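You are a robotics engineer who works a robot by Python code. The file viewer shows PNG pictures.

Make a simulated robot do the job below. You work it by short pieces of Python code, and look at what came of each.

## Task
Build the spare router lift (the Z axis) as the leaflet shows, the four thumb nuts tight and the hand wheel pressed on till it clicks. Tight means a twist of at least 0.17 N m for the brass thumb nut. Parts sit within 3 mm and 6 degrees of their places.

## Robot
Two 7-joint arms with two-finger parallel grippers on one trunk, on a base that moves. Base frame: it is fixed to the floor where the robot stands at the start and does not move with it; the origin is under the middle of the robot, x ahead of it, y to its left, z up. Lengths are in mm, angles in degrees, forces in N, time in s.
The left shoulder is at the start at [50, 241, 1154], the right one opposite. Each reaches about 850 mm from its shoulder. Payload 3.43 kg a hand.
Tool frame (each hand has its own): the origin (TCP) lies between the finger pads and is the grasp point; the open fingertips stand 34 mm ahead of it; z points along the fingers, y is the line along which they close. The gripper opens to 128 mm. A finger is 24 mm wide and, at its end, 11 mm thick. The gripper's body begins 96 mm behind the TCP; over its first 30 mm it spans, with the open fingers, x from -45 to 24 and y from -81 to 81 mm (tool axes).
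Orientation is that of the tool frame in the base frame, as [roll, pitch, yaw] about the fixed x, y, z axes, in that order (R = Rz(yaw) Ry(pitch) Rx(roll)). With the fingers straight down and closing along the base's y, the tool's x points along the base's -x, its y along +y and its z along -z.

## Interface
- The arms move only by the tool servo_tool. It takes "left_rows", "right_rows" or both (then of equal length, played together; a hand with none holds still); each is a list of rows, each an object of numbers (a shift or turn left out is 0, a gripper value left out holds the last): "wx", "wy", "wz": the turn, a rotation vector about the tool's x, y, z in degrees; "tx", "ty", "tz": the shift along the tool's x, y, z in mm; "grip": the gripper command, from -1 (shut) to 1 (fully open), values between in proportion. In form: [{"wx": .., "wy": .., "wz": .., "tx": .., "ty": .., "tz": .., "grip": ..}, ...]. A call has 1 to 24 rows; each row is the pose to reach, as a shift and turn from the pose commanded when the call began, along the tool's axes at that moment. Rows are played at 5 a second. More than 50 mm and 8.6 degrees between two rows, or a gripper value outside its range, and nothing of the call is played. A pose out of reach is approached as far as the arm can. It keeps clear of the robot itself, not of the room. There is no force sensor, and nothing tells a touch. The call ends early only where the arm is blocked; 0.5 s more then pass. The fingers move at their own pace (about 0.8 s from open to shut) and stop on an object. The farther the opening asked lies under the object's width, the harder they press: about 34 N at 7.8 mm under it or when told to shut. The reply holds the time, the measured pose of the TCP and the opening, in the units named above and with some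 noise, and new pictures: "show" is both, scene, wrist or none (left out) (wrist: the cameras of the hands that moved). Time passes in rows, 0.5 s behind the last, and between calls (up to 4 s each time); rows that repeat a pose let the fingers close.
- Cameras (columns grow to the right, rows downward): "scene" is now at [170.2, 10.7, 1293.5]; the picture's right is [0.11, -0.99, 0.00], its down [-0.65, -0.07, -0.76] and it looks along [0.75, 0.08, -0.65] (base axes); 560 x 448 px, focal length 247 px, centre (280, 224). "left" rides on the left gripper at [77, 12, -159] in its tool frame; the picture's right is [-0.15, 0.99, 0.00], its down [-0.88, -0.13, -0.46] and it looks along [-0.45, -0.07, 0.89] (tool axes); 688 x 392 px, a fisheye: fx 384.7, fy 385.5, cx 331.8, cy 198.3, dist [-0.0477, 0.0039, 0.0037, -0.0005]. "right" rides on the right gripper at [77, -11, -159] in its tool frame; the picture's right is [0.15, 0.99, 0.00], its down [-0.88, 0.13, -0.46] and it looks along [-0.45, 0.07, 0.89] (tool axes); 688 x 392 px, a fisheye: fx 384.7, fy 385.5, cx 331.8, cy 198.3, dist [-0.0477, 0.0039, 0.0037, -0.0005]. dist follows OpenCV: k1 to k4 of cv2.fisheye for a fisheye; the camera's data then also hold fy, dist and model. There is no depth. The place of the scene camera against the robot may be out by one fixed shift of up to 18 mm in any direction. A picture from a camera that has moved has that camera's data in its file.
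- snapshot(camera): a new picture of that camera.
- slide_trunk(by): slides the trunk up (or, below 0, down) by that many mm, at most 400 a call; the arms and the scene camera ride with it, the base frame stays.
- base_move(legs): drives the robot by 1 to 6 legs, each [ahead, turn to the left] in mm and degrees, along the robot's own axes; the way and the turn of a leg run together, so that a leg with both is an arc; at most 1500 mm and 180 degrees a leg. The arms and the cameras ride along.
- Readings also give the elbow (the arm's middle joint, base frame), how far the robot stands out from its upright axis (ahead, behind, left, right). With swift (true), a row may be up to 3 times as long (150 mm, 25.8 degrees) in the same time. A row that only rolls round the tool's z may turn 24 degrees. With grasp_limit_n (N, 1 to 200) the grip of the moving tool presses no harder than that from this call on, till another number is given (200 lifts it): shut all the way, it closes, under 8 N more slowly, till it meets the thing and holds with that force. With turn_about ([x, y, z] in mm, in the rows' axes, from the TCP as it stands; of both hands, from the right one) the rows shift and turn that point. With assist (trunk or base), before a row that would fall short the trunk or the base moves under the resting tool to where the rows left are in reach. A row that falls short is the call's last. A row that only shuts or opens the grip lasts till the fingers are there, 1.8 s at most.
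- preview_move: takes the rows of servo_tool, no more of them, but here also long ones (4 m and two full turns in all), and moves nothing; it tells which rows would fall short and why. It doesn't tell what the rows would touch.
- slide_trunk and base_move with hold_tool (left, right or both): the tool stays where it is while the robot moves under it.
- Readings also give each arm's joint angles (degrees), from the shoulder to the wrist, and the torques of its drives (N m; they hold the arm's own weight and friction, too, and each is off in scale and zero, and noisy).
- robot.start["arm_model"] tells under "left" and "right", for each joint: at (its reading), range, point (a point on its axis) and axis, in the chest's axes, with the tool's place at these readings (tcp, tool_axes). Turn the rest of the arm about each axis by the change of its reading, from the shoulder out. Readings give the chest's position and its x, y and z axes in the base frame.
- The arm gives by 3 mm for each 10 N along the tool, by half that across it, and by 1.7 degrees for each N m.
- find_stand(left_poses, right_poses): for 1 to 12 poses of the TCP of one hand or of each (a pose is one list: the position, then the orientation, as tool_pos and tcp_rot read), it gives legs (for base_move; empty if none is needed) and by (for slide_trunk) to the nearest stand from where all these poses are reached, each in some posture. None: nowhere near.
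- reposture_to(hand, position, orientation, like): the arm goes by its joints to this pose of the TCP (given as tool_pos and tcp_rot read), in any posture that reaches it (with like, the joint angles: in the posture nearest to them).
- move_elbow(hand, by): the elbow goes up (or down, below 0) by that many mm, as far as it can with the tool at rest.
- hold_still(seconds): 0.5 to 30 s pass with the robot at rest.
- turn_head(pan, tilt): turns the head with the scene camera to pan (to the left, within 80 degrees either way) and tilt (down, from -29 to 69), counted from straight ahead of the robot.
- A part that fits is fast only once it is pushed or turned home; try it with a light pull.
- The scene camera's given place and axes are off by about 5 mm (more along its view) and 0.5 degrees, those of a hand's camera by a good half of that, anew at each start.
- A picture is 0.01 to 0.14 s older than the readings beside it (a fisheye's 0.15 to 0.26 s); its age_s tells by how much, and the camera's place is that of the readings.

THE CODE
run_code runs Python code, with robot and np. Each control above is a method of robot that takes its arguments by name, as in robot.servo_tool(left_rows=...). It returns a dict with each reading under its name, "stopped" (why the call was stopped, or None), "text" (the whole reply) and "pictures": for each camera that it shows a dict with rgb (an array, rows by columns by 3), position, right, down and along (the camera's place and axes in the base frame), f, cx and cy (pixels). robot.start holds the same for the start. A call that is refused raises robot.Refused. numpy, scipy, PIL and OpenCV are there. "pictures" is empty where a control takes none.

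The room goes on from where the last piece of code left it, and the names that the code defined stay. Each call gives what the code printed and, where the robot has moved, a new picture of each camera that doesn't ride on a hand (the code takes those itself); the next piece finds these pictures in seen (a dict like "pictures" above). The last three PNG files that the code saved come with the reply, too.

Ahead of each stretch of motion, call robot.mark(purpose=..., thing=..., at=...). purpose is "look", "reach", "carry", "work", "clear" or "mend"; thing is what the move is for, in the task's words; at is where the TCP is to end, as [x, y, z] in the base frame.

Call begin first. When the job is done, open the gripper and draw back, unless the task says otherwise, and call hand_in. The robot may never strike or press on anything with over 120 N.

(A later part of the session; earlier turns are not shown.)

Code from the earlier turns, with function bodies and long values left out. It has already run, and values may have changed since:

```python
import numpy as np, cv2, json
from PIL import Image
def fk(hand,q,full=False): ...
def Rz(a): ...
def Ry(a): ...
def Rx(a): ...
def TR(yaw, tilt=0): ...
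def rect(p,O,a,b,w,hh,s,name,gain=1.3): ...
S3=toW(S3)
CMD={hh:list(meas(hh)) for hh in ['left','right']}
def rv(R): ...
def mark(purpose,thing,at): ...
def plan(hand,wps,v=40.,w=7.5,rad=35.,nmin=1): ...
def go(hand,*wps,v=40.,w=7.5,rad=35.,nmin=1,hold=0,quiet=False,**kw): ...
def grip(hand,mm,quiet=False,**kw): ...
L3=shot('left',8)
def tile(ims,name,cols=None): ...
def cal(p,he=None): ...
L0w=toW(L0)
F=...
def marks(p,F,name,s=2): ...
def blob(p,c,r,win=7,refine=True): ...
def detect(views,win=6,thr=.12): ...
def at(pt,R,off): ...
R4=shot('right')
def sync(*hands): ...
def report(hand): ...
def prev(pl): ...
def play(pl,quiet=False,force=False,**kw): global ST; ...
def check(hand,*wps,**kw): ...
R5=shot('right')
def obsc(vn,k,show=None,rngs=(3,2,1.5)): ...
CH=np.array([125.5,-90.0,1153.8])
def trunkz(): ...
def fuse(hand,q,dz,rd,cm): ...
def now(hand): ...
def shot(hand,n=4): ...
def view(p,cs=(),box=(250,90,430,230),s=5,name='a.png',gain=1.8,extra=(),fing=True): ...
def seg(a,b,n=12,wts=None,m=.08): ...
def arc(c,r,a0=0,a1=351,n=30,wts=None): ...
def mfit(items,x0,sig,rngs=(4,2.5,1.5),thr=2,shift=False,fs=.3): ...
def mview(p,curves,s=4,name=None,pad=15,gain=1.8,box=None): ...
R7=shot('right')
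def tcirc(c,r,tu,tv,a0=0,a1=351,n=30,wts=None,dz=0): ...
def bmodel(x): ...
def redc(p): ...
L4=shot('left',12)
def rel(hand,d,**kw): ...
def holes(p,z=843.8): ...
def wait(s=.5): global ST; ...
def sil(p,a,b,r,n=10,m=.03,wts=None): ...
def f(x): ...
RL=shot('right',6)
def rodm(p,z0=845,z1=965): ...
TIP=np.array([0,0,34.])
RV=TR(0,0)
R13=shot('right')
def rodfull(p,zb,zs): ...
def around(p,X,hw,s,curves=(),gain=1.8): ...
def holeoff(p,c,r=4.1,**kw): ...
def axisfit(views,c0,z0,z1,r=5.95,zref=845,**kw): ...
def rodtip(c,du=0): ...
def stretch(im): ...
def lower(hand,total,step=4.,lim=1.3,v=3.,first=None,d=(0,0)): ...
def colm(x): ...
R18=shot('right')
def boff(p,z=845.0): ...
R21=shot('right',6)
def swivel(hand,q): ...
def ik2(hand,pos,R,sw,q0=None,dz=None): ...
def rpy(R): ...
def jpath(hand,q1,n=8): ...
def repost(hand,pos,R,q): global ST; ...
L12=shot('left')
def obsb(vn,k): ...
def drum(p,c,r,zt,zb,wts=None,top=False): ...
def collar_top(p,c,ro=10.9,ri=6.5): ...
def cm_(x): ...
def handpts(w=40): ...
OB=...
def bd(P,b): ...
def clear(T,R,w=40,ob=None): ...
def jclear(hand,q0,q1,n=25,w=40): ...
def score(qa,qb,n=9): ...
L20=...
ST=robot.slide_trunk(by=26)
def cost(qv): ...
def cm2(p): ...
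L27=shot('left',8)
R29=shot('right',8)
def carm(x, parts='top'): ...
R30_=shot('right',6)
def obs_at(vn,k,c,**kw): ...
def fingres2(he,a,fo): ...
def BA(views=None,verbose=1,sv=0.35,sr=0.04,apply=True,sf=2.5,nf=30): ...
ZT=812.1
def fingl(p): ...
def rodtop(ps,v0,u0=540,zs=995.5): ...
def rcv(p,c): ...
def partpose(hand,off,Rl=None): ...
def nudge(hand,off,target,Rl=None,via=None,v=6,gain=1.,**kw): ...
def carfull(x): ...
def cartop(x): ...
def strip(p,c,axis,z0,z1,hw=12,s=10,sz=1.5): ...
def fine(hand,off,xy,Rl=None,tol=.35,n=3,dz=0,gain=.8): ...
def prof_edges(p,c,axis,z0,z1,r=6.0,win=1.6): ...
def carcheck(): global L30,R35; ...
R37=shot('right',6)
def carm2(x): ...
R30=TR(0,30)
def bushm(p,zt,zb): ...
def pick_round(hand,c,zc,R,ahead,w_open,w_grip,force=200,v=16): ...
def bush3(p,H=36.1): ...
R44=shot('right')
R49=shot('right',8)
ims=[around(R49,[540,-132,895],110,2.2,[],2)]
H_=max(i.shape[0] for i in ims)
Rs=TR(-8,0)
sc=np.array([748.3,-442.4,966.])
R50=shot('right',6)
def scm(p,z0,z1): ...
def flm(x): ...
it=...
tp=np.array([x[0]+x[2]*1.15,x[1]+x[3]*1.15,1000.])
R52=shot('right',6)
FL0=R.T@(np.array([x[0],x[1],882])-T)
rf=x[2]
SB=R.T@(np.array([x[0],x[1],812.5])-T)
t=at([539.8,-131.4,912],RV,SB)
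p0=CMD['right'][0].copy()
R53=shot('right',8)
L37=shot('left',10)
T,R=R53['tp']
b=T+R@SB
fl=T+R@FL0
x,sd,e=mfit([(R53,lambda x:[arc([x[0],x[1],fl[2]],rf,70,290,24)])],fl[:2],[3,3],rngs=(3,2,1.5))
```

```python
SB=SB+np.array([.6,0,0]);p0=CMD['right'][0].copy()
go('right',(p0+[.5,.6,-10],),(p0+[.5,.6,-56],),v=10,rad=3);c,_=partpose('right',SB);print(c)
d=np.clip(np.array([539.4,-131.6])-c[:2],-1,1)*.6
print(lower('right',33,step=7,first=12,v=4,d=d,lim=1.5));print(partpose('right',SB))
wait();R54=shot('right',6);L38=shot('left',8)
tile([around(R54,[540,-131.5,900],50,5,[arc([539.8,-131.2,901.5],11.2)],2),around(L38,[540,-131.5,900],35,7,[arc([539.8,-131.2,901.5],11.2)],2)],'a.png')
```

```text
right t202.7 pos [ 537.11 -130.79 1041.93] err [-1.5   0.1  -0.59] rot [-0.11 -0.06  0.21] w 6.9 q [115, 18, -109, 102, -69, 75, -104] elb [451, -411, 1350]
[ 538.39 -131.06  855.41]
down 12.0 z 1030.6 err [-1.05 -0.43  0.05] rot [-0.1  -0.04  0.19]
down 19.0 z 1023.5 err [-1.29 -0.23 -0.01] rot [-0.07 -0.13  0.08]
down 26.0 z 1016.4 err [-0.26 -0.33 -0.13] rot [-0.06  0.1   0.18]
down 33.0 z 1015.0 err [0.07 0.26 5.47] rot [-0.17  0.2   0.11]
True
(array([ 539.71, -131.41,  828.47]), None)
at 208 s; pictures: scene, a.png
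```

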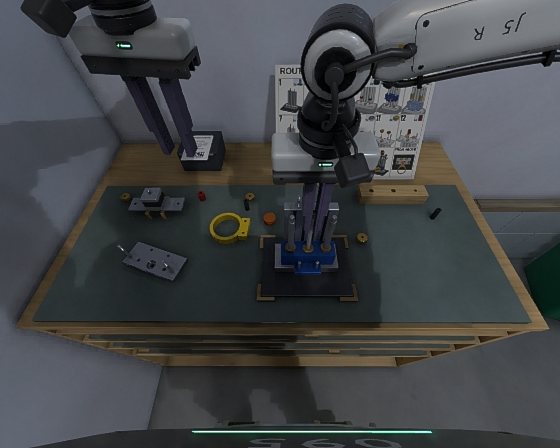

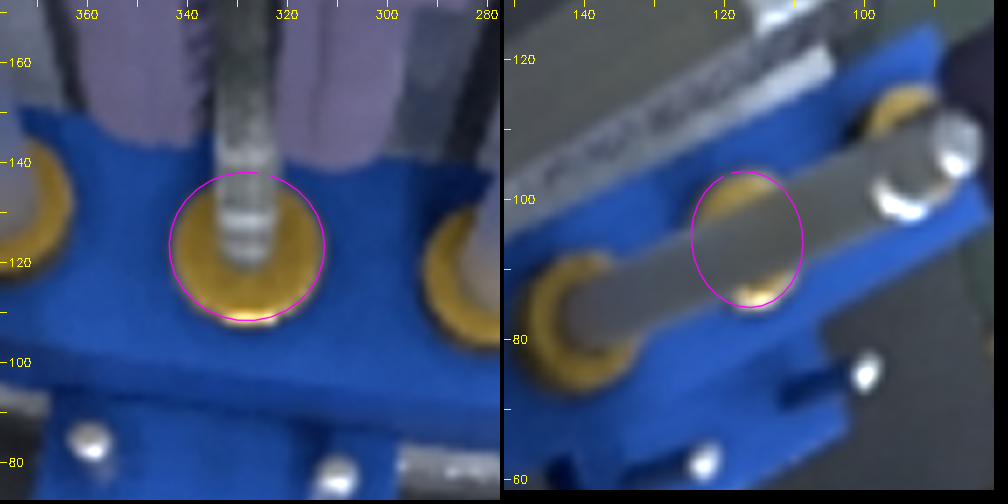

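```python
p0=CMD['right'][0].copy()
mark('clear','lead screw with its nut',[590,-365,1100])
play({'right':[(p0+[0,0,5],CMD['right'][1],20.)]*4},quiet=True)
p0=CMD['right'][0].copy()
go('right',(p0+[0,0,50],),(p0+[0,-25,72],),([590,-365,1100],TR(8,0),30),rad=25);wait()
R55=shot('right',8);L39=shot('left',8);S9=shot('scene',8)
YW=(.5,.5,-1)
def yel(p):
    q=dict(p);a=p['rgb'];q.pop('sm',None);return q
def ringm(x):  # holes' middle u,v ; top z; yaw of lug direction; ring centre distance; ro; ri; lug back; lug half width
    Rm=Rz(x[3]);c=np.array(x[:3]);P=lambda a,b:c+Rm@np.array([a,b,0.])
    return [arc(P(0,18),3.1,n=16),arc(P(0,-18),3.1,n=16),arc(P(-x[4],0),x[6],n=40),arc(P(-x[4],0),x[5],x[3]+50,x[3]+310,36),seg(P(x[7],-x[8]),P(x[7],x[8])),seg(P(x[7],x[8]),P(x[7]-15,x[8]),5),seg(P(x[7],-x[8]),P(x[7]-15,-x[8]),5)]
x,sd,e=mfit([(p,ringm) for p in (L39,L12,L4,L3)],[640.5,17.6,832,-94.5,48,42,33,10,28],[1,1,1,2,5,5,5,5,5],shift=.3,rngs=(5,3,2,1.5));print(x,sd,e);RG=x
pins=[]
for k,v0 in enumerate((-113.3,-149.3)):
    x2,sd,e=mfit([(p,lambda x,p=p:sil(p,[x[0],x[1],873],[x[0],x[1],893],2.9,8)) for p in (R49,R37,R55,L39)],[510,v0],[3,3],shift=.3,rngs=(3,2,1.5));print(x2,sd,e);pins.append(x2)
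tile([mview(L39,ringm(RG),3,pad=12,gain=1.2),around(R55,[510,-131,885],40,5,sum([sil(R55,[*q_,868],[*q_,897],2.9) for q_ in pins],[])),around(R49,[510,-131,885],50,4,sum([sil(R49,[*q_,868],[*q_,897],2.9)+[arc([*q_,868],3),arc([*q_,897],2)] for q_ in pins],[]))],'a.png')
```

```text
right t211.1 pos [ 589.3  -365.27 1098.83] err [-0.7  -0.27 -1.17] rot [0.13 0.27 0.02] w 29.9 q [120, 51, -112, 98, -71, 90, -144] elb [361, -560, 1329]
[640.35  18.06 832.12 -94.56  46.04  42.12  33.93  10.04  28.09] [0.21 0.25 0.37 0.11 0.13 0.08 0.07 0.14 0.12] 0.16
[ 508.84 -113.3 ] [0.48 0.43] 0.21
[ 508.96 -149.17] [0.41 0.47] 0.28
at 212 s; pictures: scene, a.png
```

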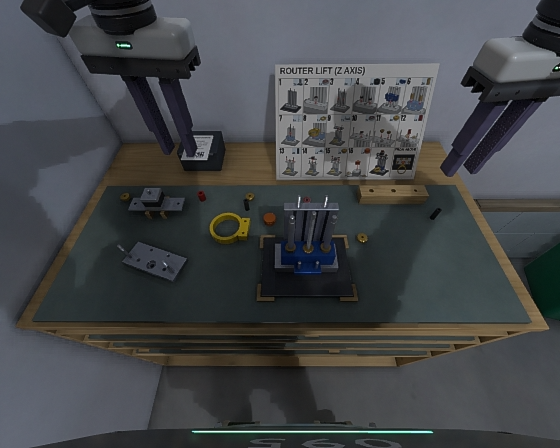

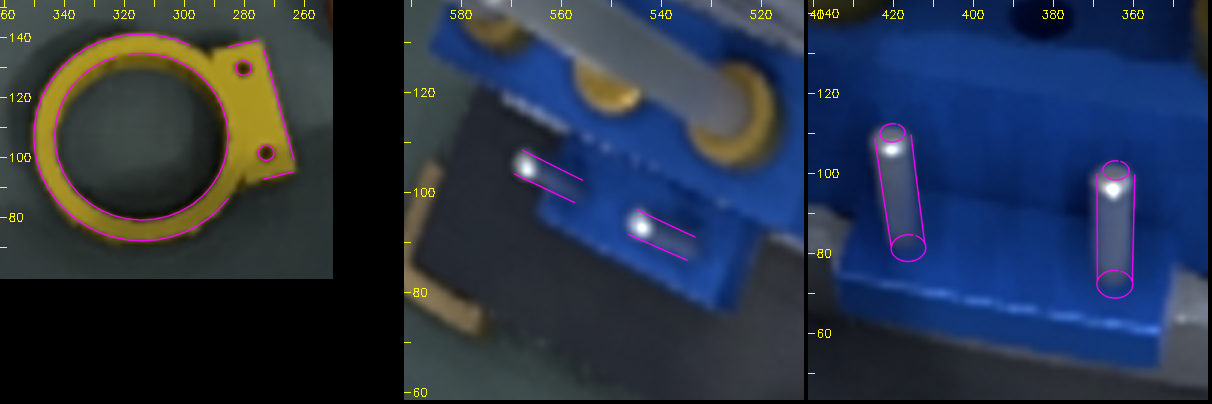

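```python
yl=RG[3];Rr=TR(yl+180,-15);fw=Rz(yl)@np.array([1,0,0.]);rc=np.array([RG[0],RG[1],ZT+6.5])-fw*(RG[4]-1)
t=at(rc,Rr,TIP);mark('reach','yellow clamp ring',t)
go('left',(t+[0,0,70],Rr,104),(t+[0,0,35],Rr,104),rad=20);wait()
L40=shot('left',6);print(ST['stands out'])
x,sd,e=mfit([(L40,lambda x:ringm(np.r_[x[0],x[1],832.1,x[2],RG[4:]]))],[RG[0],RG[1],RG[3]],[2,2,2]);print(x,sd,e)
mview(L40,ringm(np.r_[x[0],x[1],832.1,x[2],RG[4:]]),2.5,'a.png',pad=50,gain=1.3);
```

```text
left t215.0 pos [645.3   70.28 887.75] err [ 0.67 -1.45  1.31] rot [0.27 0.06 0.11] w 103.5 q [76, 38, -89, 82, -88, 72, -52] elb [428, 325, 1166]
[591.0, 280.0, 478.0, 540.0]
[640.33  17.9  -94.62] [0.07 0.05 0.11] 0.22
at 216 s; pictures: scene, a.png
```

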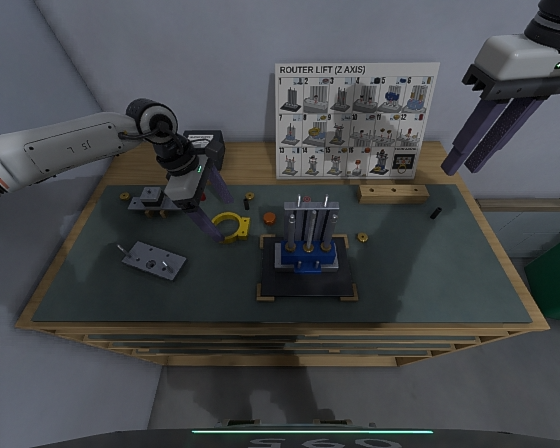

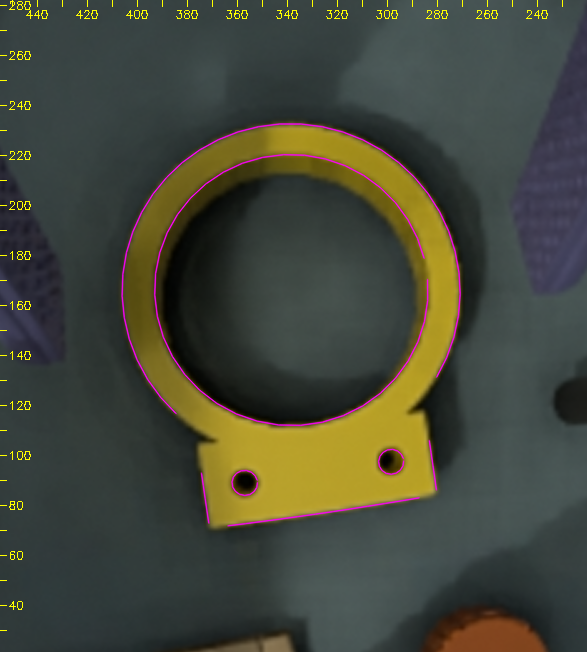

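```python
T,R=now('left');e=T-CMD['left'][0]
go('left',(t-e,Rr,96),v=18,quiet=True);grip('left',76);wait()
L41=shot('left',6);T,R=L41['tp']
x,sd,e=mfit([(L41,lambda x:ringm(np.r_[x[0],x[1],832.1,x[2],RG[4:]]))],[RG[0],RG[1],RG[3]],[2,2,2]);print(x,sd,e)
CB=R.T@(np.array([x[0],x[1],ZT])-T);CRl=R.T@Rz(x[2]);Rp=CRl.T;print(CB)
t=at([509,-131.2,895+14],Rp,CB);p0=CMD['left'][0].copy()
mark('carry','yellow clamp ring',t)
wp=[(p0+[0,0,60],),([520,30,975],Rz(-50)@Rp),([440,-75,975],Rz(-15)@Rp),(t+[-3,0,24],Rp),(t+[0,0,15],),(t,)]
ps=plan('left',wp,rad=25);print(min((min(v_ for k,v_ in clear(p_,R_,84).items() if k not in('table','ring')),i) for i,(p_,R_,_) in enumerate(ps)))
play({'left':ps});wait();print(ST['stands out'])
L42=shot('left',8);R56=shot('right',8);T,R=L42['tp'];b=T+R@CB;print(b,rv(R@CRl))
def ring6(x):
    Rm=Rz(x[3])@Ry(x[4])@Rx(x[5]);c=np.array(x[:3])
    return [(P_@Rm.T+c,T_@Rm.T,None) for P_,T_,_ in ringm(np.r_[0,0,20,0,RG[4:]])]
x,sd,e=mfit([(L42,ring6),(R56,lambda x:ring6(x)[:2]+ring6(x)[4:])],[*b,0,0,0],[2,2,1,2,2,2],shift=.3);print(x,sd,e)
pc=sum([sil(R56,[*q_,868],[*q_,893],2.9) for q_ in pins],[])
tile([around(L42,b,75,3,ring6(x)+[arc([*q_,893],2.9) for q_ in pins],1.3),around(R56,b,55,4,ring6(x)+pc,1.3)],'a.png')
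```

```text
left t218.1 pos [644.69  72.25 851.45] err [ 0.39 -0.65  1.44] rot [ 0.26  0.03 -0.  ] w 82.9 q [73, 36, -90, 79, -90, 69, -54] elb [425, 320, 1149]
[639.9   18.01 -94.3 ] [0.06 0.05 0.1 ] 0.26
[43.01  0.29 51.91]
(np.float64(55.402994036487996), 15)
left t222.5 pos [ 452.92 -129.94  946.68] err [-1.28  0.68 -1.58] rot [ 0.25  0.06 -0.33] w 82.9 q [80, 5, -92, 116, -114, 97, 109] elb [480, 160, 1170]
[513.0, 280.0, 305.0, 539.0]
[ 508.04 -130.72  907.3 ] [ 0.29  0.07 -0.34]
[ 507.62 -130.82  907.49   -0.26   -0.27    0.03] [0.84 0.26 0.36 0.13 0.41 0.51] 0.24
at 223 s; pictures: scene, a.png
```

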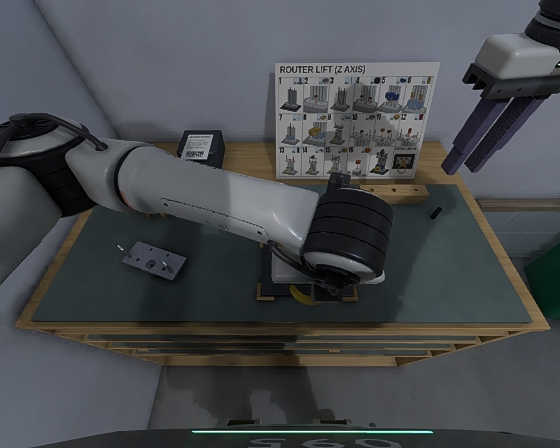

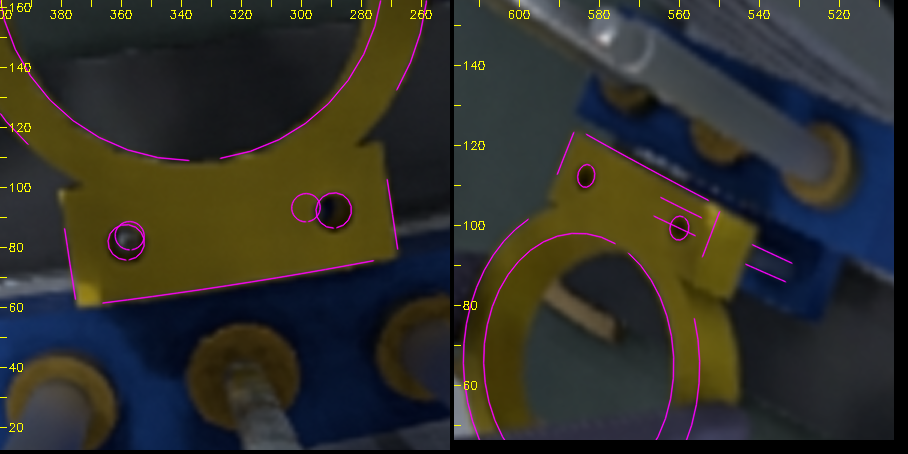

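```python
# pins relative to the carriage, from the close views while it lay on the mat
Rm=Rz(85.0);c0=np.array([524.45,-469.2,0])
for s_ in (1,-1):
    P_=lambda x,z:c0+Rm@np.array([x[0],x[1],0])+[0,0,z]
    print(mfit([(p,lambda x,p=p:sil(p,P_(x,ZT+14),P_(x,ZT+34),2.9,8)) for p in (R30_,R4,R5,R7,R29)],[31,18*s_],[2,2],shift=.2,rngs=(2,1.5,1.2)))
def topsm(p):
    def m(x):
        Rm=Rz(x[2]);c=np.array([x[0],x[1],0.]);o=[]
        for dv,z,r in ((36,906,10.3),(-36,906,10.3),(0,901.5,11.2)):
            cc=c+Rm@np.array([0,dv,0])+[0,0,z];o.append(arc(cc,r,100,260,16))
        return o
    return m
x1,sd,e=mfit([(L42,topsm(L42))],[539.7,-131.3,0],[2,2,2]);print(x1,sd,e)
x2,sd,e=mfit([(L42,lambda x:ring6([x[0],x[1],907.4,x[2],0,0]))],[*b[:2],0],[2,2,2]);print(x2,sd,e)
tile([around(L42,[525,-131,900],65,4,ring6([x2[0],x2[1],907.4,x2[2],0,0])+topsm(L42)(x1),2.2)],'a.png')
```

```text
(array([29.65, 18.1 ]), array([0.21, 0.16]), 0.25)
(array([ 29.72, -18.05]), array([0.25, 0.2 ]), 0.23)
[ 540.03 -131.25   -0.28] [0.08 0.1  0.15] 0.25
[ 507.91 -130.8    -0.26] [0.06 0.07 0.12] 0.3
at 223 s; pictures: a.png
```

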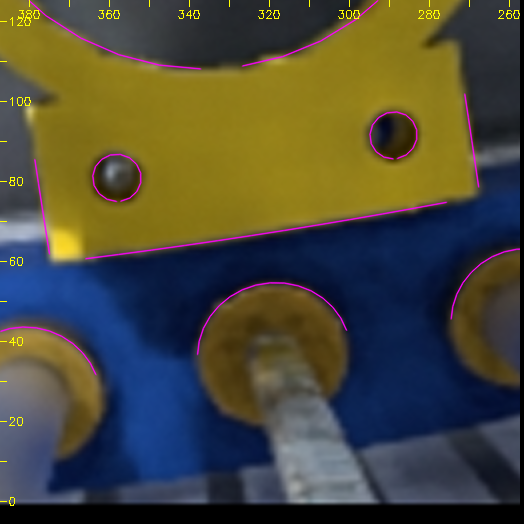

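```python
p0=CMD['left'][0].copy()
go('left',(p0+[1.5,-.3,-7],),(p0+[1.5,-.3,-20],),v=5,rad=2);c,r_=partpose('left',CB,CRl);print(c,r_)
if c[2]<889:
    d=np.clip(np.array([509.9,-131.1])-c[:2],-1,1)*.6
    print(lower('left',23,step=3,first=c[2]-870.5,v=4,d=d,lim=1.5));print(partpose('left',CB,CRl))
wait();L43=shot('left',8);R57=shot('right',8);T,R=L43['tp'];b=T+R@CB
x,sd,e=mfit([(L43,ring6),(R57,lambda x:ring6(x)[:2]+ring6(x)[4:])],[*b,0,0,0],[2,2,2,2,2,2],shift=.3);print(x,sd,e)
tile([around(L43,b,75,3,ring6(x),2),around(R57,b,55,4,ring6(x),1.8)],'a.png')
```

```text
left t224.6 pos [ 455.55 -130.8   928.72] err [-0.15  0.12  0.46] rot [ 0.3   0.16 -0.34] w 82.9 q [78, 5, -94, 114, -116, 95, 109] elb [483, 158, 1159]
[ 510.23 -131.5   889.31] [ 0.3   0.16 -0.34]
[ 510.04 -131.89  890.43   -0.23   -1.11   -0.18] [0.21 0.26 0.38 0.13 0.39 0.5 ] 0.24
at 225 s; pictures: scene, a.png
```

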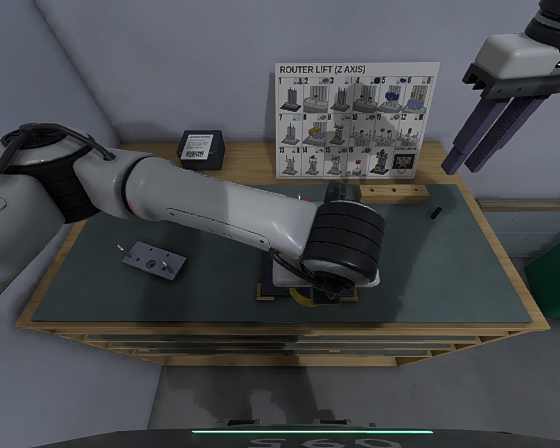

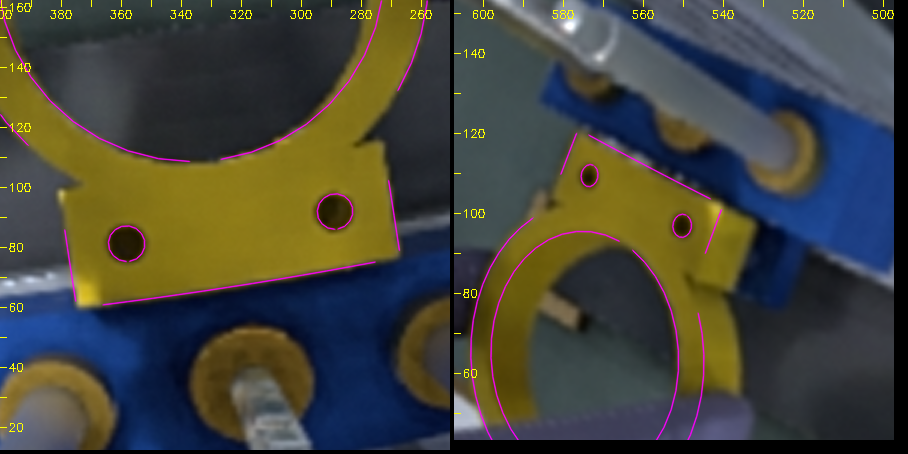

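```python
p0=CMD['left'][0].copy()
go('left',(p0+[-.3,.5,-1],),(p0+[-.3,.5,-7],),v=3,rad=.5);wait();c,r_=partpose('left',CB,CRl);print(c,r_)
L44=shot('left',8);R58=shot('right',8);T,R=L44['tp'];b=T+R@CB
x,sd,e=mfit([(L44,ring6),(R58,lambda x:ring6(x)[:2]+ring6(x)[4:])],[*b,0,0,0],[2,2,4,2,4,2],shift=.3,rngs=(5,3,2,1.5));print(x,sd,e)
tile([around(L44,b,75,3,ring6(x),2),around(R58,b,55,4,ring6(x),1.8)],'a.png')
```

```text
left t226.4 pos [ 455.13 -130.83  921.73] err [-0.27 -0.41  0.47] rot [ 0.22  0.04 -0.43] w 82.9 q [78, 5, -95, 114, -118, 94, 109] elb [478, 160, 1156]
[ 509.9  -131.67  882.43] [ 0.22  0.04 -0.43]
[ 509.87 -131.63  883.62   -0.35   -1.36   -0.06] [0.35 0.34 0.46 0.13 0.45 0.56] 0.27
at 227 s; pictures: scene, a.png
```

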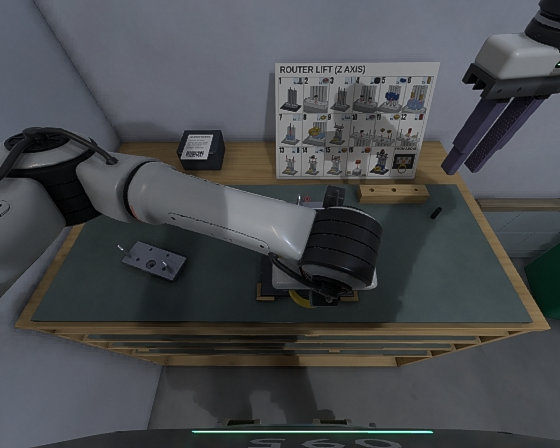

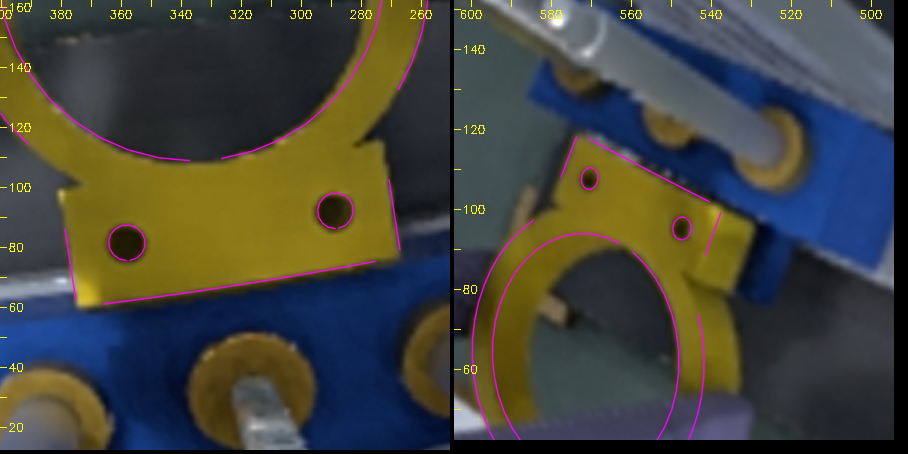

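```python
T,R=L44['tp'];CB=R.T@(x[:3]-T);pc=CMD['left'][0]+CMD['left'][1]@CB;Rn=Ry(1.1)@CMD['left'][1]
go('left',(at(pc+[0,.2,-4],Rn,CB),Rn),(at(pc+[0,.2,-12.5],Rn,CB),Rn),v=4,rad=1,quiet=True)
print(lower('left',6,step=2,first=4,lim=1.0));wait();print(partpose('left',CB))
L45=shot('left',8);R59=shot('right',8);T,R=L45['tp'];b=T+R@CB
x,sd,e=mfit([(L45,ring6),(R59,lambda x:ring6(x)[:2]+ring6(x)[4:])],[*b,0,0,0],[2,2,4,2,4,2],shift=.3,rngs=(5,3,2,1.5));print(x,sd,e)
tile([around(L45,b,75,3,ring6(x),2),around(R59,b,55,4,ring6(x),1.8)],'a.png')
```

```text
down 4.0 z 907.7 err [-0.67 -0.83  1.9 ] rot [ 0.02 -0.41 -0.04]
True
(array([ 509.79, -131.63,  868.97]), None)
[ 509.79 -131.11  869.57    0.41   -1.61   -0.62] [0.64 1.47 0.7  0.16 0.59 0.76] 0.43
at 230 s; pictures: scene, a.png
```

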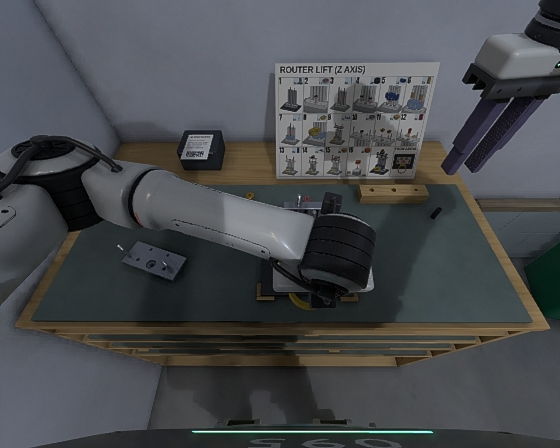

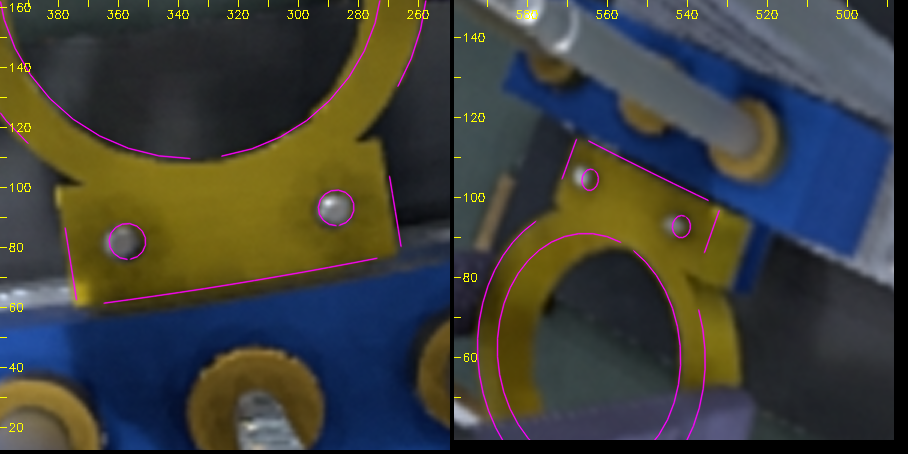

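```python
p0=CMD['left'][0].copy();Rr=CMD['left'][1]
mark('clear','yellow clamp ring',p0+[0,60,75])
play({'left':[(p0+[0,0,1.5],Rr,98.)]*3},quiet=True)
go('left',(p0+[-3,0,48],),(p0+[12,75,80],TR(150,-8),98),rad=20);wait()
L46=shot('left',8);R60=shot('right',8);S10=shot('scene',8)
x,sd,e=mfit([(R60,lambda x:ring6(x)[2:]),(S10,lambda x:ring6(x)[2:]),(L46,lambda x:ring6(x)[2:])],[509.8,-131.3,868.3,0,0,0],[2,2,4,2,4,2],shift=.3,rngs=(3,2,1.5));print('ring',x,sd,e)
pa,pb=np.array(F['plA'][:3]),np.array(F['plB'][:3]);yp=np.degrees(np.arctan2(pa[1]-pb[1],pa[0]-pb[0]))-90;print(yp,np.linalg.norm(pa-pb))
Rm=Rz(yp);c=(pa+pb)/2;c[2]=824.1
ims=[rect(cal(p),c+Rm@np.array([25,85,0]),Rm@np.array([0,-1.,0]),Rm@np.array([-1.,0,0]),170,95,4,None,1.6) for p in (L0w,L12,L39,S3)]
tile(ims,'a.png',2)
```

```text
left t232.1 pos [468.94 -55.97 985.31] err [ 0.8  -0.75 -0.49] rot [-0.08  0.08 -0.25] w 97.8 q [84, 24, -86, 123, -101, 92, 68] elb [464, 257, 1197]
ring [ 510.02 -131.06  870.95    0.16   -1.84   -0.15] [0.28 0.2  0.38 0.18 0.3  0.26] 0.16
-19.533341482579274 47.896624545607665
at 233 s; pictures: scene, a.png
```

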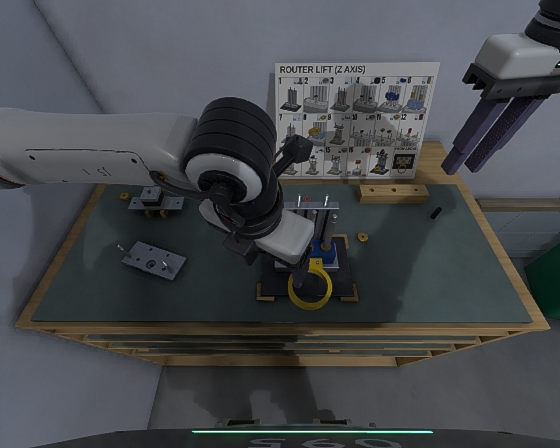

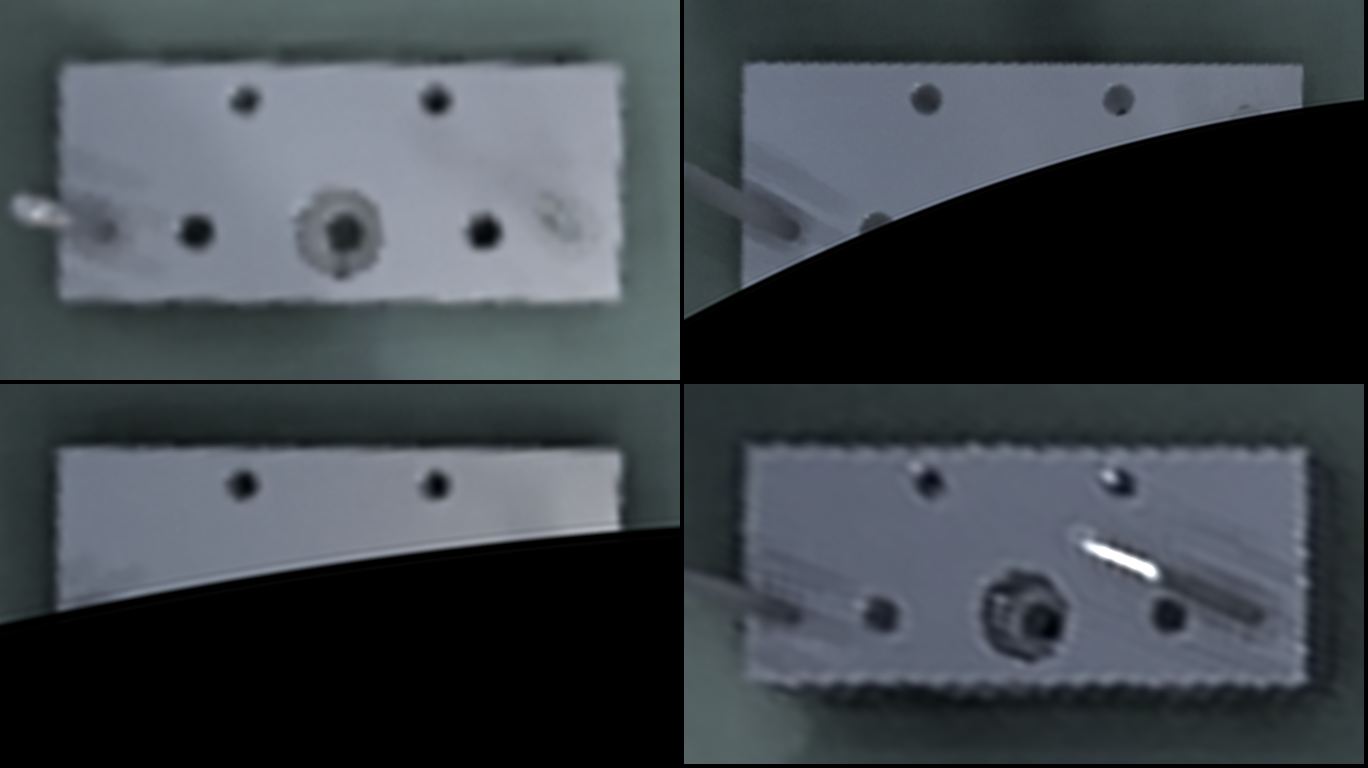

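```python
R60=shot('right',16);L46=shot('left',16)
def shelfm(c,yaw,zt=10,fr=42,hw=28):
    Rm=Rz(yaw);P=lambda a,b,z:np.array(c)+Rm@np.array([a,b,z]);return [seg(P(-fr,-hw,zt),P(-fr,hw,zt),m=0),seg(P(-fr,-hw,zt),P(-18,-hw,zt),m=0),seg(P(-fr,hw,zt),P(-18,hw,zt),m=0),seg(P(-fr,-hw,0),P(-fr,hw,0),m=0),seg(P(-fr,-hw,0),P(-18,-hw,0),m=0),seg(P(-fr,hw,0),P(-18,hw,0),m=0)]
x3,sd,e=mfit([(p,lambda x:shelfm([524.45,-469.2,ZT],-95,*x)[:4]) for p in (R30_,)]+[(p,lambda x:shelfm([524.45,-469.2,ZT],-95,*x)[:3]) for p in (R29,R21)],[10,42,28],[3,3,3],shift=.2);print('shelf',x3,sd,e)
def lugside(x):
    Rm=Rz(x[3])@Ry(x[4])@Rx(x[5]);P=lambda a,b,z:np.array(x[:3])+Rm@np.array([a,b,z]);return [seg(P(10,s*28,z),P(-12,s*28,z),m=0) for s in (1,-1) for z in (0,20)]
cv=shelfm([539.8,-131.25,858],-.28,*x3)
tile([around(R60,[508,-159,875],24,10,[],2),around(R60,[508,-159,875],24,10,[cv[1],cv[4]]+lugside(x)[2:],2),around(L46,[508,-103,875],40,6,[],2.5),around(L46,[508,-103,875],40,6,[cv[2],cv[5]]+lugside(x)[:2],2.5)],'a.png',2)
```

```text
shelf [10.45 40.72 28.22] [0.31 0.18 0.08] 0.15
at 233 s; pictures: a.png
```

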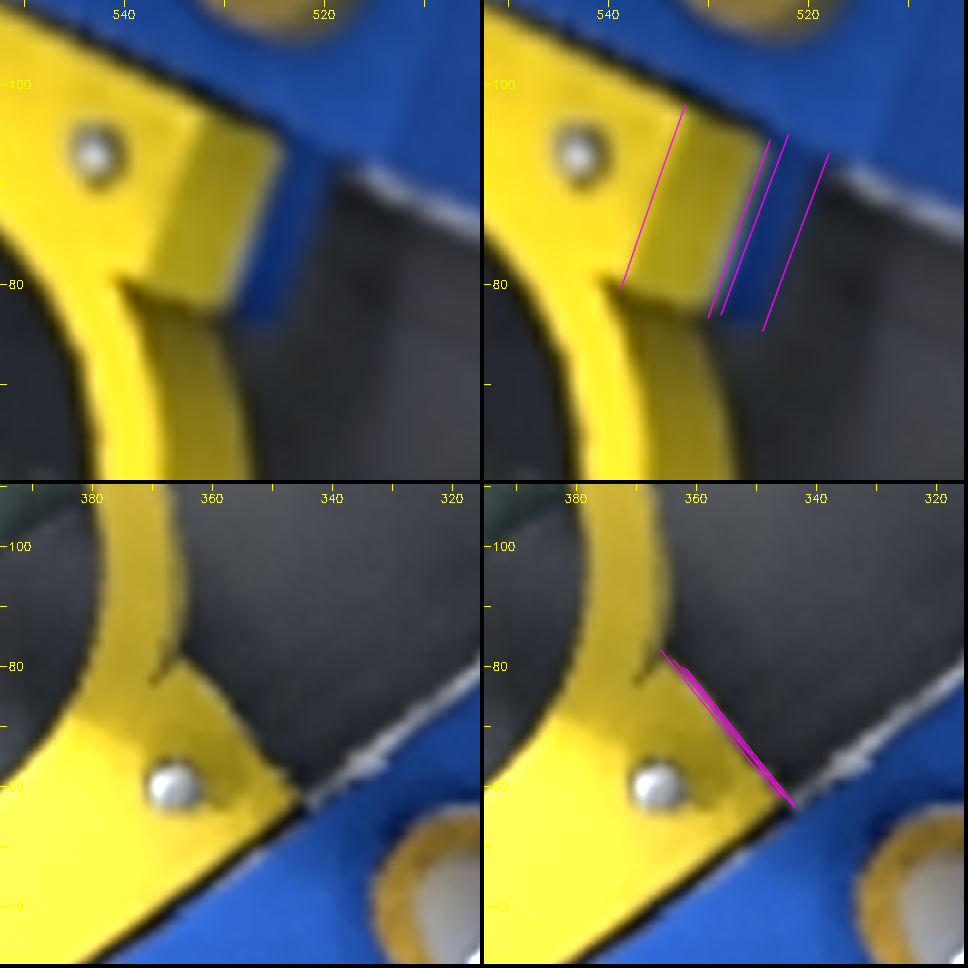

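```python
def platem(x,d):  # x: u,v,z(bottom),yaw,pitch,roll ; d: back, front, half length, stud line, r rod hole, r stud hole
    Rm=Rz(x[3])@Ry(x[4])@Rx(x[5]);c=np.array(x[:3]);H=12.
    cs=[arc([0,36,H],d[4],n=16),arc([0,-36,H],d[4],n=16),arc([d[3],24,H],d[5],n=16),arc([d[3],-24,H],d[5],n=16),arc([0,0,H],11.3,n=24),
        seg([-d[1],-d[2],H],[d[0],-d[2],H]),seg([-d[1],d[2],H],[d[0],d[2],H])]
    for s in (1,-1): cs+=[seg([d[0],s*18,H],[d[0],s*68,H],8),seg([-d[1],s*18,H],[-d[1],s*68,H],8)]
    return [(P_@Rm.T+c,T_@Rm.T,None) for P_,T_,_ in cs]
c=(pa+pb)/2-Rz(yp)@np.array([33,0,0])
x,sd,e=mfit([(p,lambda x:platem([x[0],x[1],ZT,x[2],0,0],x[3:])) for p in (L0w,L12,L39,L20,S3)],[c[0],c[1],yp,42,17.5,70,33,4.2,3.7],[2,2,1,2,2,2,2,.5,.5],shift=.4,rngs=(3,2,1.5));print(x,sd,e)
PLX=x[:3];PLD=x[3:]
Rq=TR(PLX[2]+90,0);gc=np.array([PLX[0],PLX[1],ZT+2])+Rz(PLX[2])@np.array([(PLD[0]-PLD[1])/2,0,0])
t=at(gc+[0,0,70],Rq,TIP);DZ=trunkz()
OB['ring2']=([420,-175,810],[522,-88,897]);OB['screw']=([534,-138,810],[546,-126,1019])
q0=np.array(ST['left_joint angles'])
for sw in (-25,-35):
    q,e,el,s=ik2('left',t,Rq,sw,np.array([50,50,-60,110,-110,90,-60.]));print(np.round(q),e,np.round(el),s,jclear('left',q0,q,w=98))
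    q2,e,el,s=ik2('left',t-[0,0,70],Rq,sw,q);print('   low',np.round(q2),e,np.round(el))
```

```text
[540.14 227.74 -19.73  42.    17.11  70.01  32.88   4.24   3.54] [0.19 0.22 0.07 0.15 0.16 0.1  0.16 0.1  0.06] 0.16
[  41.   54.  -40.  108. -113.  104.  -70.] 0.0 [ 313.  395. 1091.] -25 ({'rods': 51, 'studA': 60, 'studB': 14, 'ring2': 53}, 395)
   low [  33.   51.  -41.  104. -121.   96.  -74.] 0.0 [ 299.  385. 1062.]
[  34.   48.  -29.  108. -120.  111.  -74.] 0.0 [ 311.  373. 1056.] -35 ({'rods': 44, 'studA': 60, 'studB': 14, 'ring2': 53}, 373)
   low [  26.   45.  -29.  104. -128.  103.  -79.] 0.0 [ 291.  363. 1030.]
at 233 s; pictures: none, as the robot has not moved
```

```python
OB['studB']=([516,167,810],[526,177,877])
t=at(gc+[0,0,72],Rq,TIP);q,e,el,s=ik2('left',t,Rq,-34,np.array([34,48,-29,108,-120,111,-74.]));print(jclear('left',q0,q,w=98))
mark('reach','top plate',at(gc,Rq,TIP))
repost('left',t,Rq,q);wait()
L47=shot('left',6);T,R=L47['tp']
x,sd,e=mfit([(L47,lambda x:platem([x[0],x[1],ZT,x[2],0,0],PLD))],PLX,[2,2,1]);print(x,sd,e);PLX=x
print('tip',T+R@TIP,'want',gc)
mview(L47,platem([x[0],x[1],ZT,x[2],0,0],PLD),2.5,'a.png',pad=60,gain=1.3);
```

```text
({'rods': 45, 'studA': 60, 'studB': 19, 'ring2': 53}, 376)
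None stands out [513.0, 280.0, 547.0, 540.0]
left t235.9 pos [552.09 224.2  920.03] err [ 0.24  0.66 -0.07] rot [0.01 0.01 0.22] w 97.8 q [36, 50, -33, 108, -118, 108, -73] elb [313, 382, 1070]
swivel -31.211709696442675
[540.25 226.83 -19.83] [0.05 0.06 0.08] 0.17
tip [551.99 223.38 886.25] want [551.85 223.54 814.1 ]
at 236 s; pictures: scene, a.png
```

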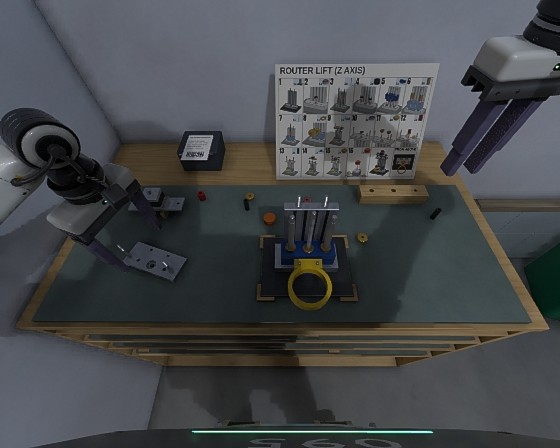

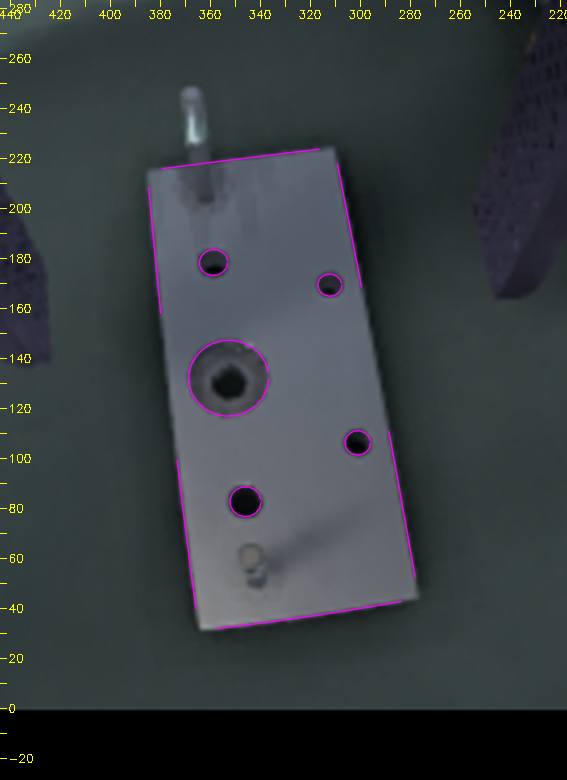

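```python
ST=robot.slide_trunk(by=-72.5);wait();sync('left','right');T,R=now('left');print('tip',T+R@TIP,ST['stands out'])
grip('left',40);wait()
L48=shot('left',6);T,R=L48['tp']
x,sd,e=mfit([(L48,lambda x:platem([x[0],x[1],ZT,x[2],0,0],PLD))],PLX,[2,2,1]);print(x,sd,e)
CB=R.T@(np.array([x[0],x[1],ZT])-T);CRl=R.T@Rz(x[2]);Rp=CRl.T;print(CB)
t=at([540,-131.7,1020+20],Rp,CB);mark('carry','top plate',t)
ST=robot.slide_trunk(by=72.5);wait();sync('left','right');DZ=trunkz();print(DZ,ST['left_gripper_width'],ST['stands out'])
L49=shot('left',6);T,R=L49['tp'];b=T+R@CB
x,sd,e=mfit([(L49,lambda x:platem(x,PLD))],[*b,rv(R@CRl)[2],0,0],[2,2,2,1,2,2]);print(b,rv(R@CRl),x,sd,e)
PP=np.array([[a,b_,z] for a in (-17,42) for b_ in np.linspace(-70,70,8) for z in (0,12)])@CRl.T+CB
def jclear2(hand,q0,q1,extra,n=25,w=60,skip=()):
    c=CH+[0,0,DZ];m={};ev=-1e9;P0=np.r_[handpts(w),extra]
    for s in np.linspace(0,1,n):
        T,R,P=fk(hand,q0+(q1-q0)*s,True);ev=max(ev,P[3][1]+c[1]);X=P0@R.T+T+c
        for k,bx in OB.items():
            if k not in skip: m[k]=min(m.get(k,1e9),bd(X,bx))
    return {k:round(v_) for k,v_ in m.items() if v_<60},round(ev)
for k in ('plate','studA','studB','ring'): OB.pop(k)
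q0=np.array(ST['left_joint angles'])
for tv in ([535,-20,1075],[545,20,1085]):
    Rv=Rp;tv=at(tv,Rv,CB);qv,e,el,s=ik2('left',tv,Rv,3,np.array([100,25,-85,110,-85,100,-10.]));print(np.round(qv),e,np.round(el),jclear2('left',q0,qv,PP))
qf,e,el,s=ik2('left',t,Rp,5,qv);print(np.round(qf),e,np.round(el),jclear2('left',q0,qf,PP))
```

```text
tip [551.92 224.06 813.59] [513.0, 280.0, 546.0, 540.0]
left t239.3 pos [551.64 223.6  847.62] err [-0.29 -0.4   0.03] rot [-0.09  0.03 -0.34] w 58.9 q [36, 50, -32, 108, -118, 108, -73] elb [315, 383, 997]
[539.6  227.63 -19.77] [0.04 0.05 0.06] 0.23
[ 0.21 12.98 35.51]
74.10000000000014 58.9 [513.0, 280.0, 547.0, 540.0]
[539.7  227.36 884.6 ] [ -0.02   0.02 -19.76] [539.78 227.48 884.21 -19.76  -0.27   0.15] [0.1  0.11 0.27 0.07 0.42 0.18] 0.23
[104.  25. -86.  99. -76.  98. -14.] 0.0 [ 456.  263. 1300.] ({'col': 23, 'rods': 42}, 382)
[106.  31. -87. 100. -74.  99. -20.] 0.0 [ 441.  292. 1305.] ({'col': 51}, 382)
[101.   5. -88.  84. -80.  94. -10.] 0.0 [ 480.  159. 1287.] ({'col': 0, 'rods': 0, 'motor': 60, 'screw': 5}, 382)
at 242 s; pictures: scene
```

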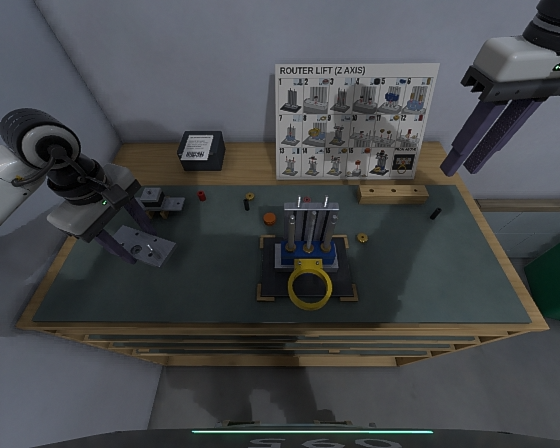

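```python
R61=shot('right',12);S11=shot('scene',12)
PIN={'rodL':([540.1,-95.7,1007.5],3.3),'rodR':([539.9,-167.7,1007.5],3.3),'screw':([539.7,-131.4,1017.5],3.3),'stL':([573,-107.7,1020],2.4),'stR':([572.9,-155.7,1020],2.4)}
def pincv(p):
    o=[]
    for k,(c,r) in PIN.items():
        o+=[arc(c,r)]+sil(p,[c[0],c[1],996],[c[0],c[1],c[2]-1],3 if k[:2]=='st' else 3.9)
    return o
ims=[]
for p,hw,s in ((R61,55,6),(L46,55,6),(S11,36.6,9),(L27,55,6)):
    ims.append(around(p,[552,-131.7,1008],hw,s,pincv(p),1.4))
tile(ims,'a.png',2)
```

```text
at 242 s; pictures: a.png
```

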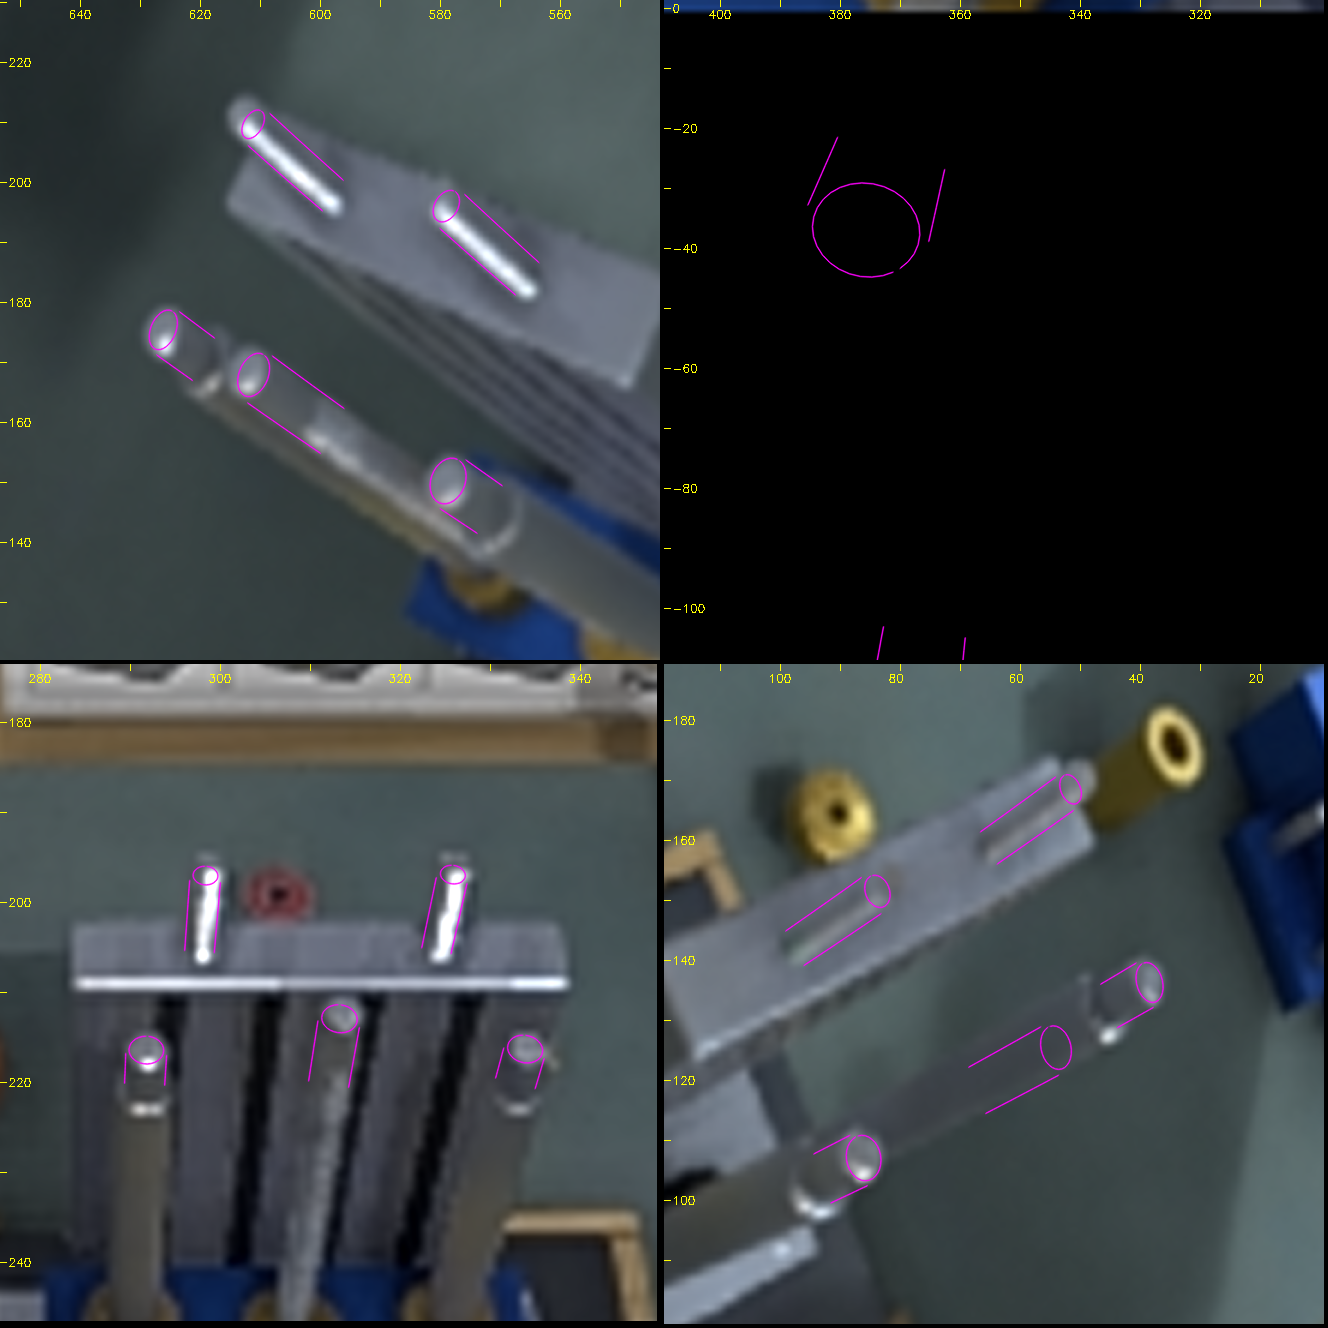

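```python
tv=at([545,20,1078],Rp,CB);qv,e,el,s=ik2('left',tv,Rp,5,np.array([106,31,-87,100,-74,99,-20.]));print(jclear2('left',q0,qv,PP))
repost('left',tv,Rp,qv)
t=at([540,-131.7,1032],Rp,CB)
go('left',(t+[0,25,22],),(t+[0,0,18],),(t,),v=30,rad=12);wait()
L50=shot('left',8);R62=shot('right',10);S12=shot('scene',10);T,R=L50['tp'];b=T+R@CB;print(b,rv(R@CRl))
x,sd,e=mfit([(L50,lambda x:platem(x,PLD))],[*b,0,0,0],[2,2,2,1,1,1]);print(x,sd,e)
xr,sd,e=mfit([(R62,lambda x:[c_ for i,c_ in enumerate(platem(x,PLD)) if i in (1,3,5,9,10)])],[*b,0,0,0],[2,2,.5,1,.5,.5]);print(xr,sd,e)
PIN['stL'][0][2]=PIN['stR'][0][2]=1022
tile([around(L50,b+[12,0,0],150,2.2,platem(x,PLD)+pincv(L50),1.4),around(R62,b+[12,0,-10],75,4.4,platem(x,PLD)+pincv(R62),1.4)],'a.png')
```

```text
({'col': 46}, 382)
None stands out [513.0, 280.0, 443.0, 539.0]
left t244.7 pos [ 557.62   19.74 1113.34] err [-0.34 -0.46 -0.18] rot [-0.32 -0.04 -0.09] w 58.9 q [106, 31, -88, 100, -75, 98, -20] elb [439, 295, 1303]
swivel 3.3818876759372447
left t246.6 pos [ 552.89 -132.53 1066.58] err [-0.07 -1.04 -0.94] rot [-0.1  -0.03 -0.04] w 58.9 q [101, 5, -90, 85, -79, 92, -10] elb [477, 158, 1289]
[ 539.45 -132.42 1031.1 ] [-0.02  0.   -0.11]
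[ 539.42 -132.33 1030.72   -0.12   -0.28    0.05] [0.08 0.15 0.31 0.08 0.41 0.19] 0.26
[ 539.9  -131.65 1031.31   -0.33   -0.11    0.48] [0.34 0.79 0.59 0.38 0.44 0.45] 0.16
at 247 s; pictures: scene, a.png
```

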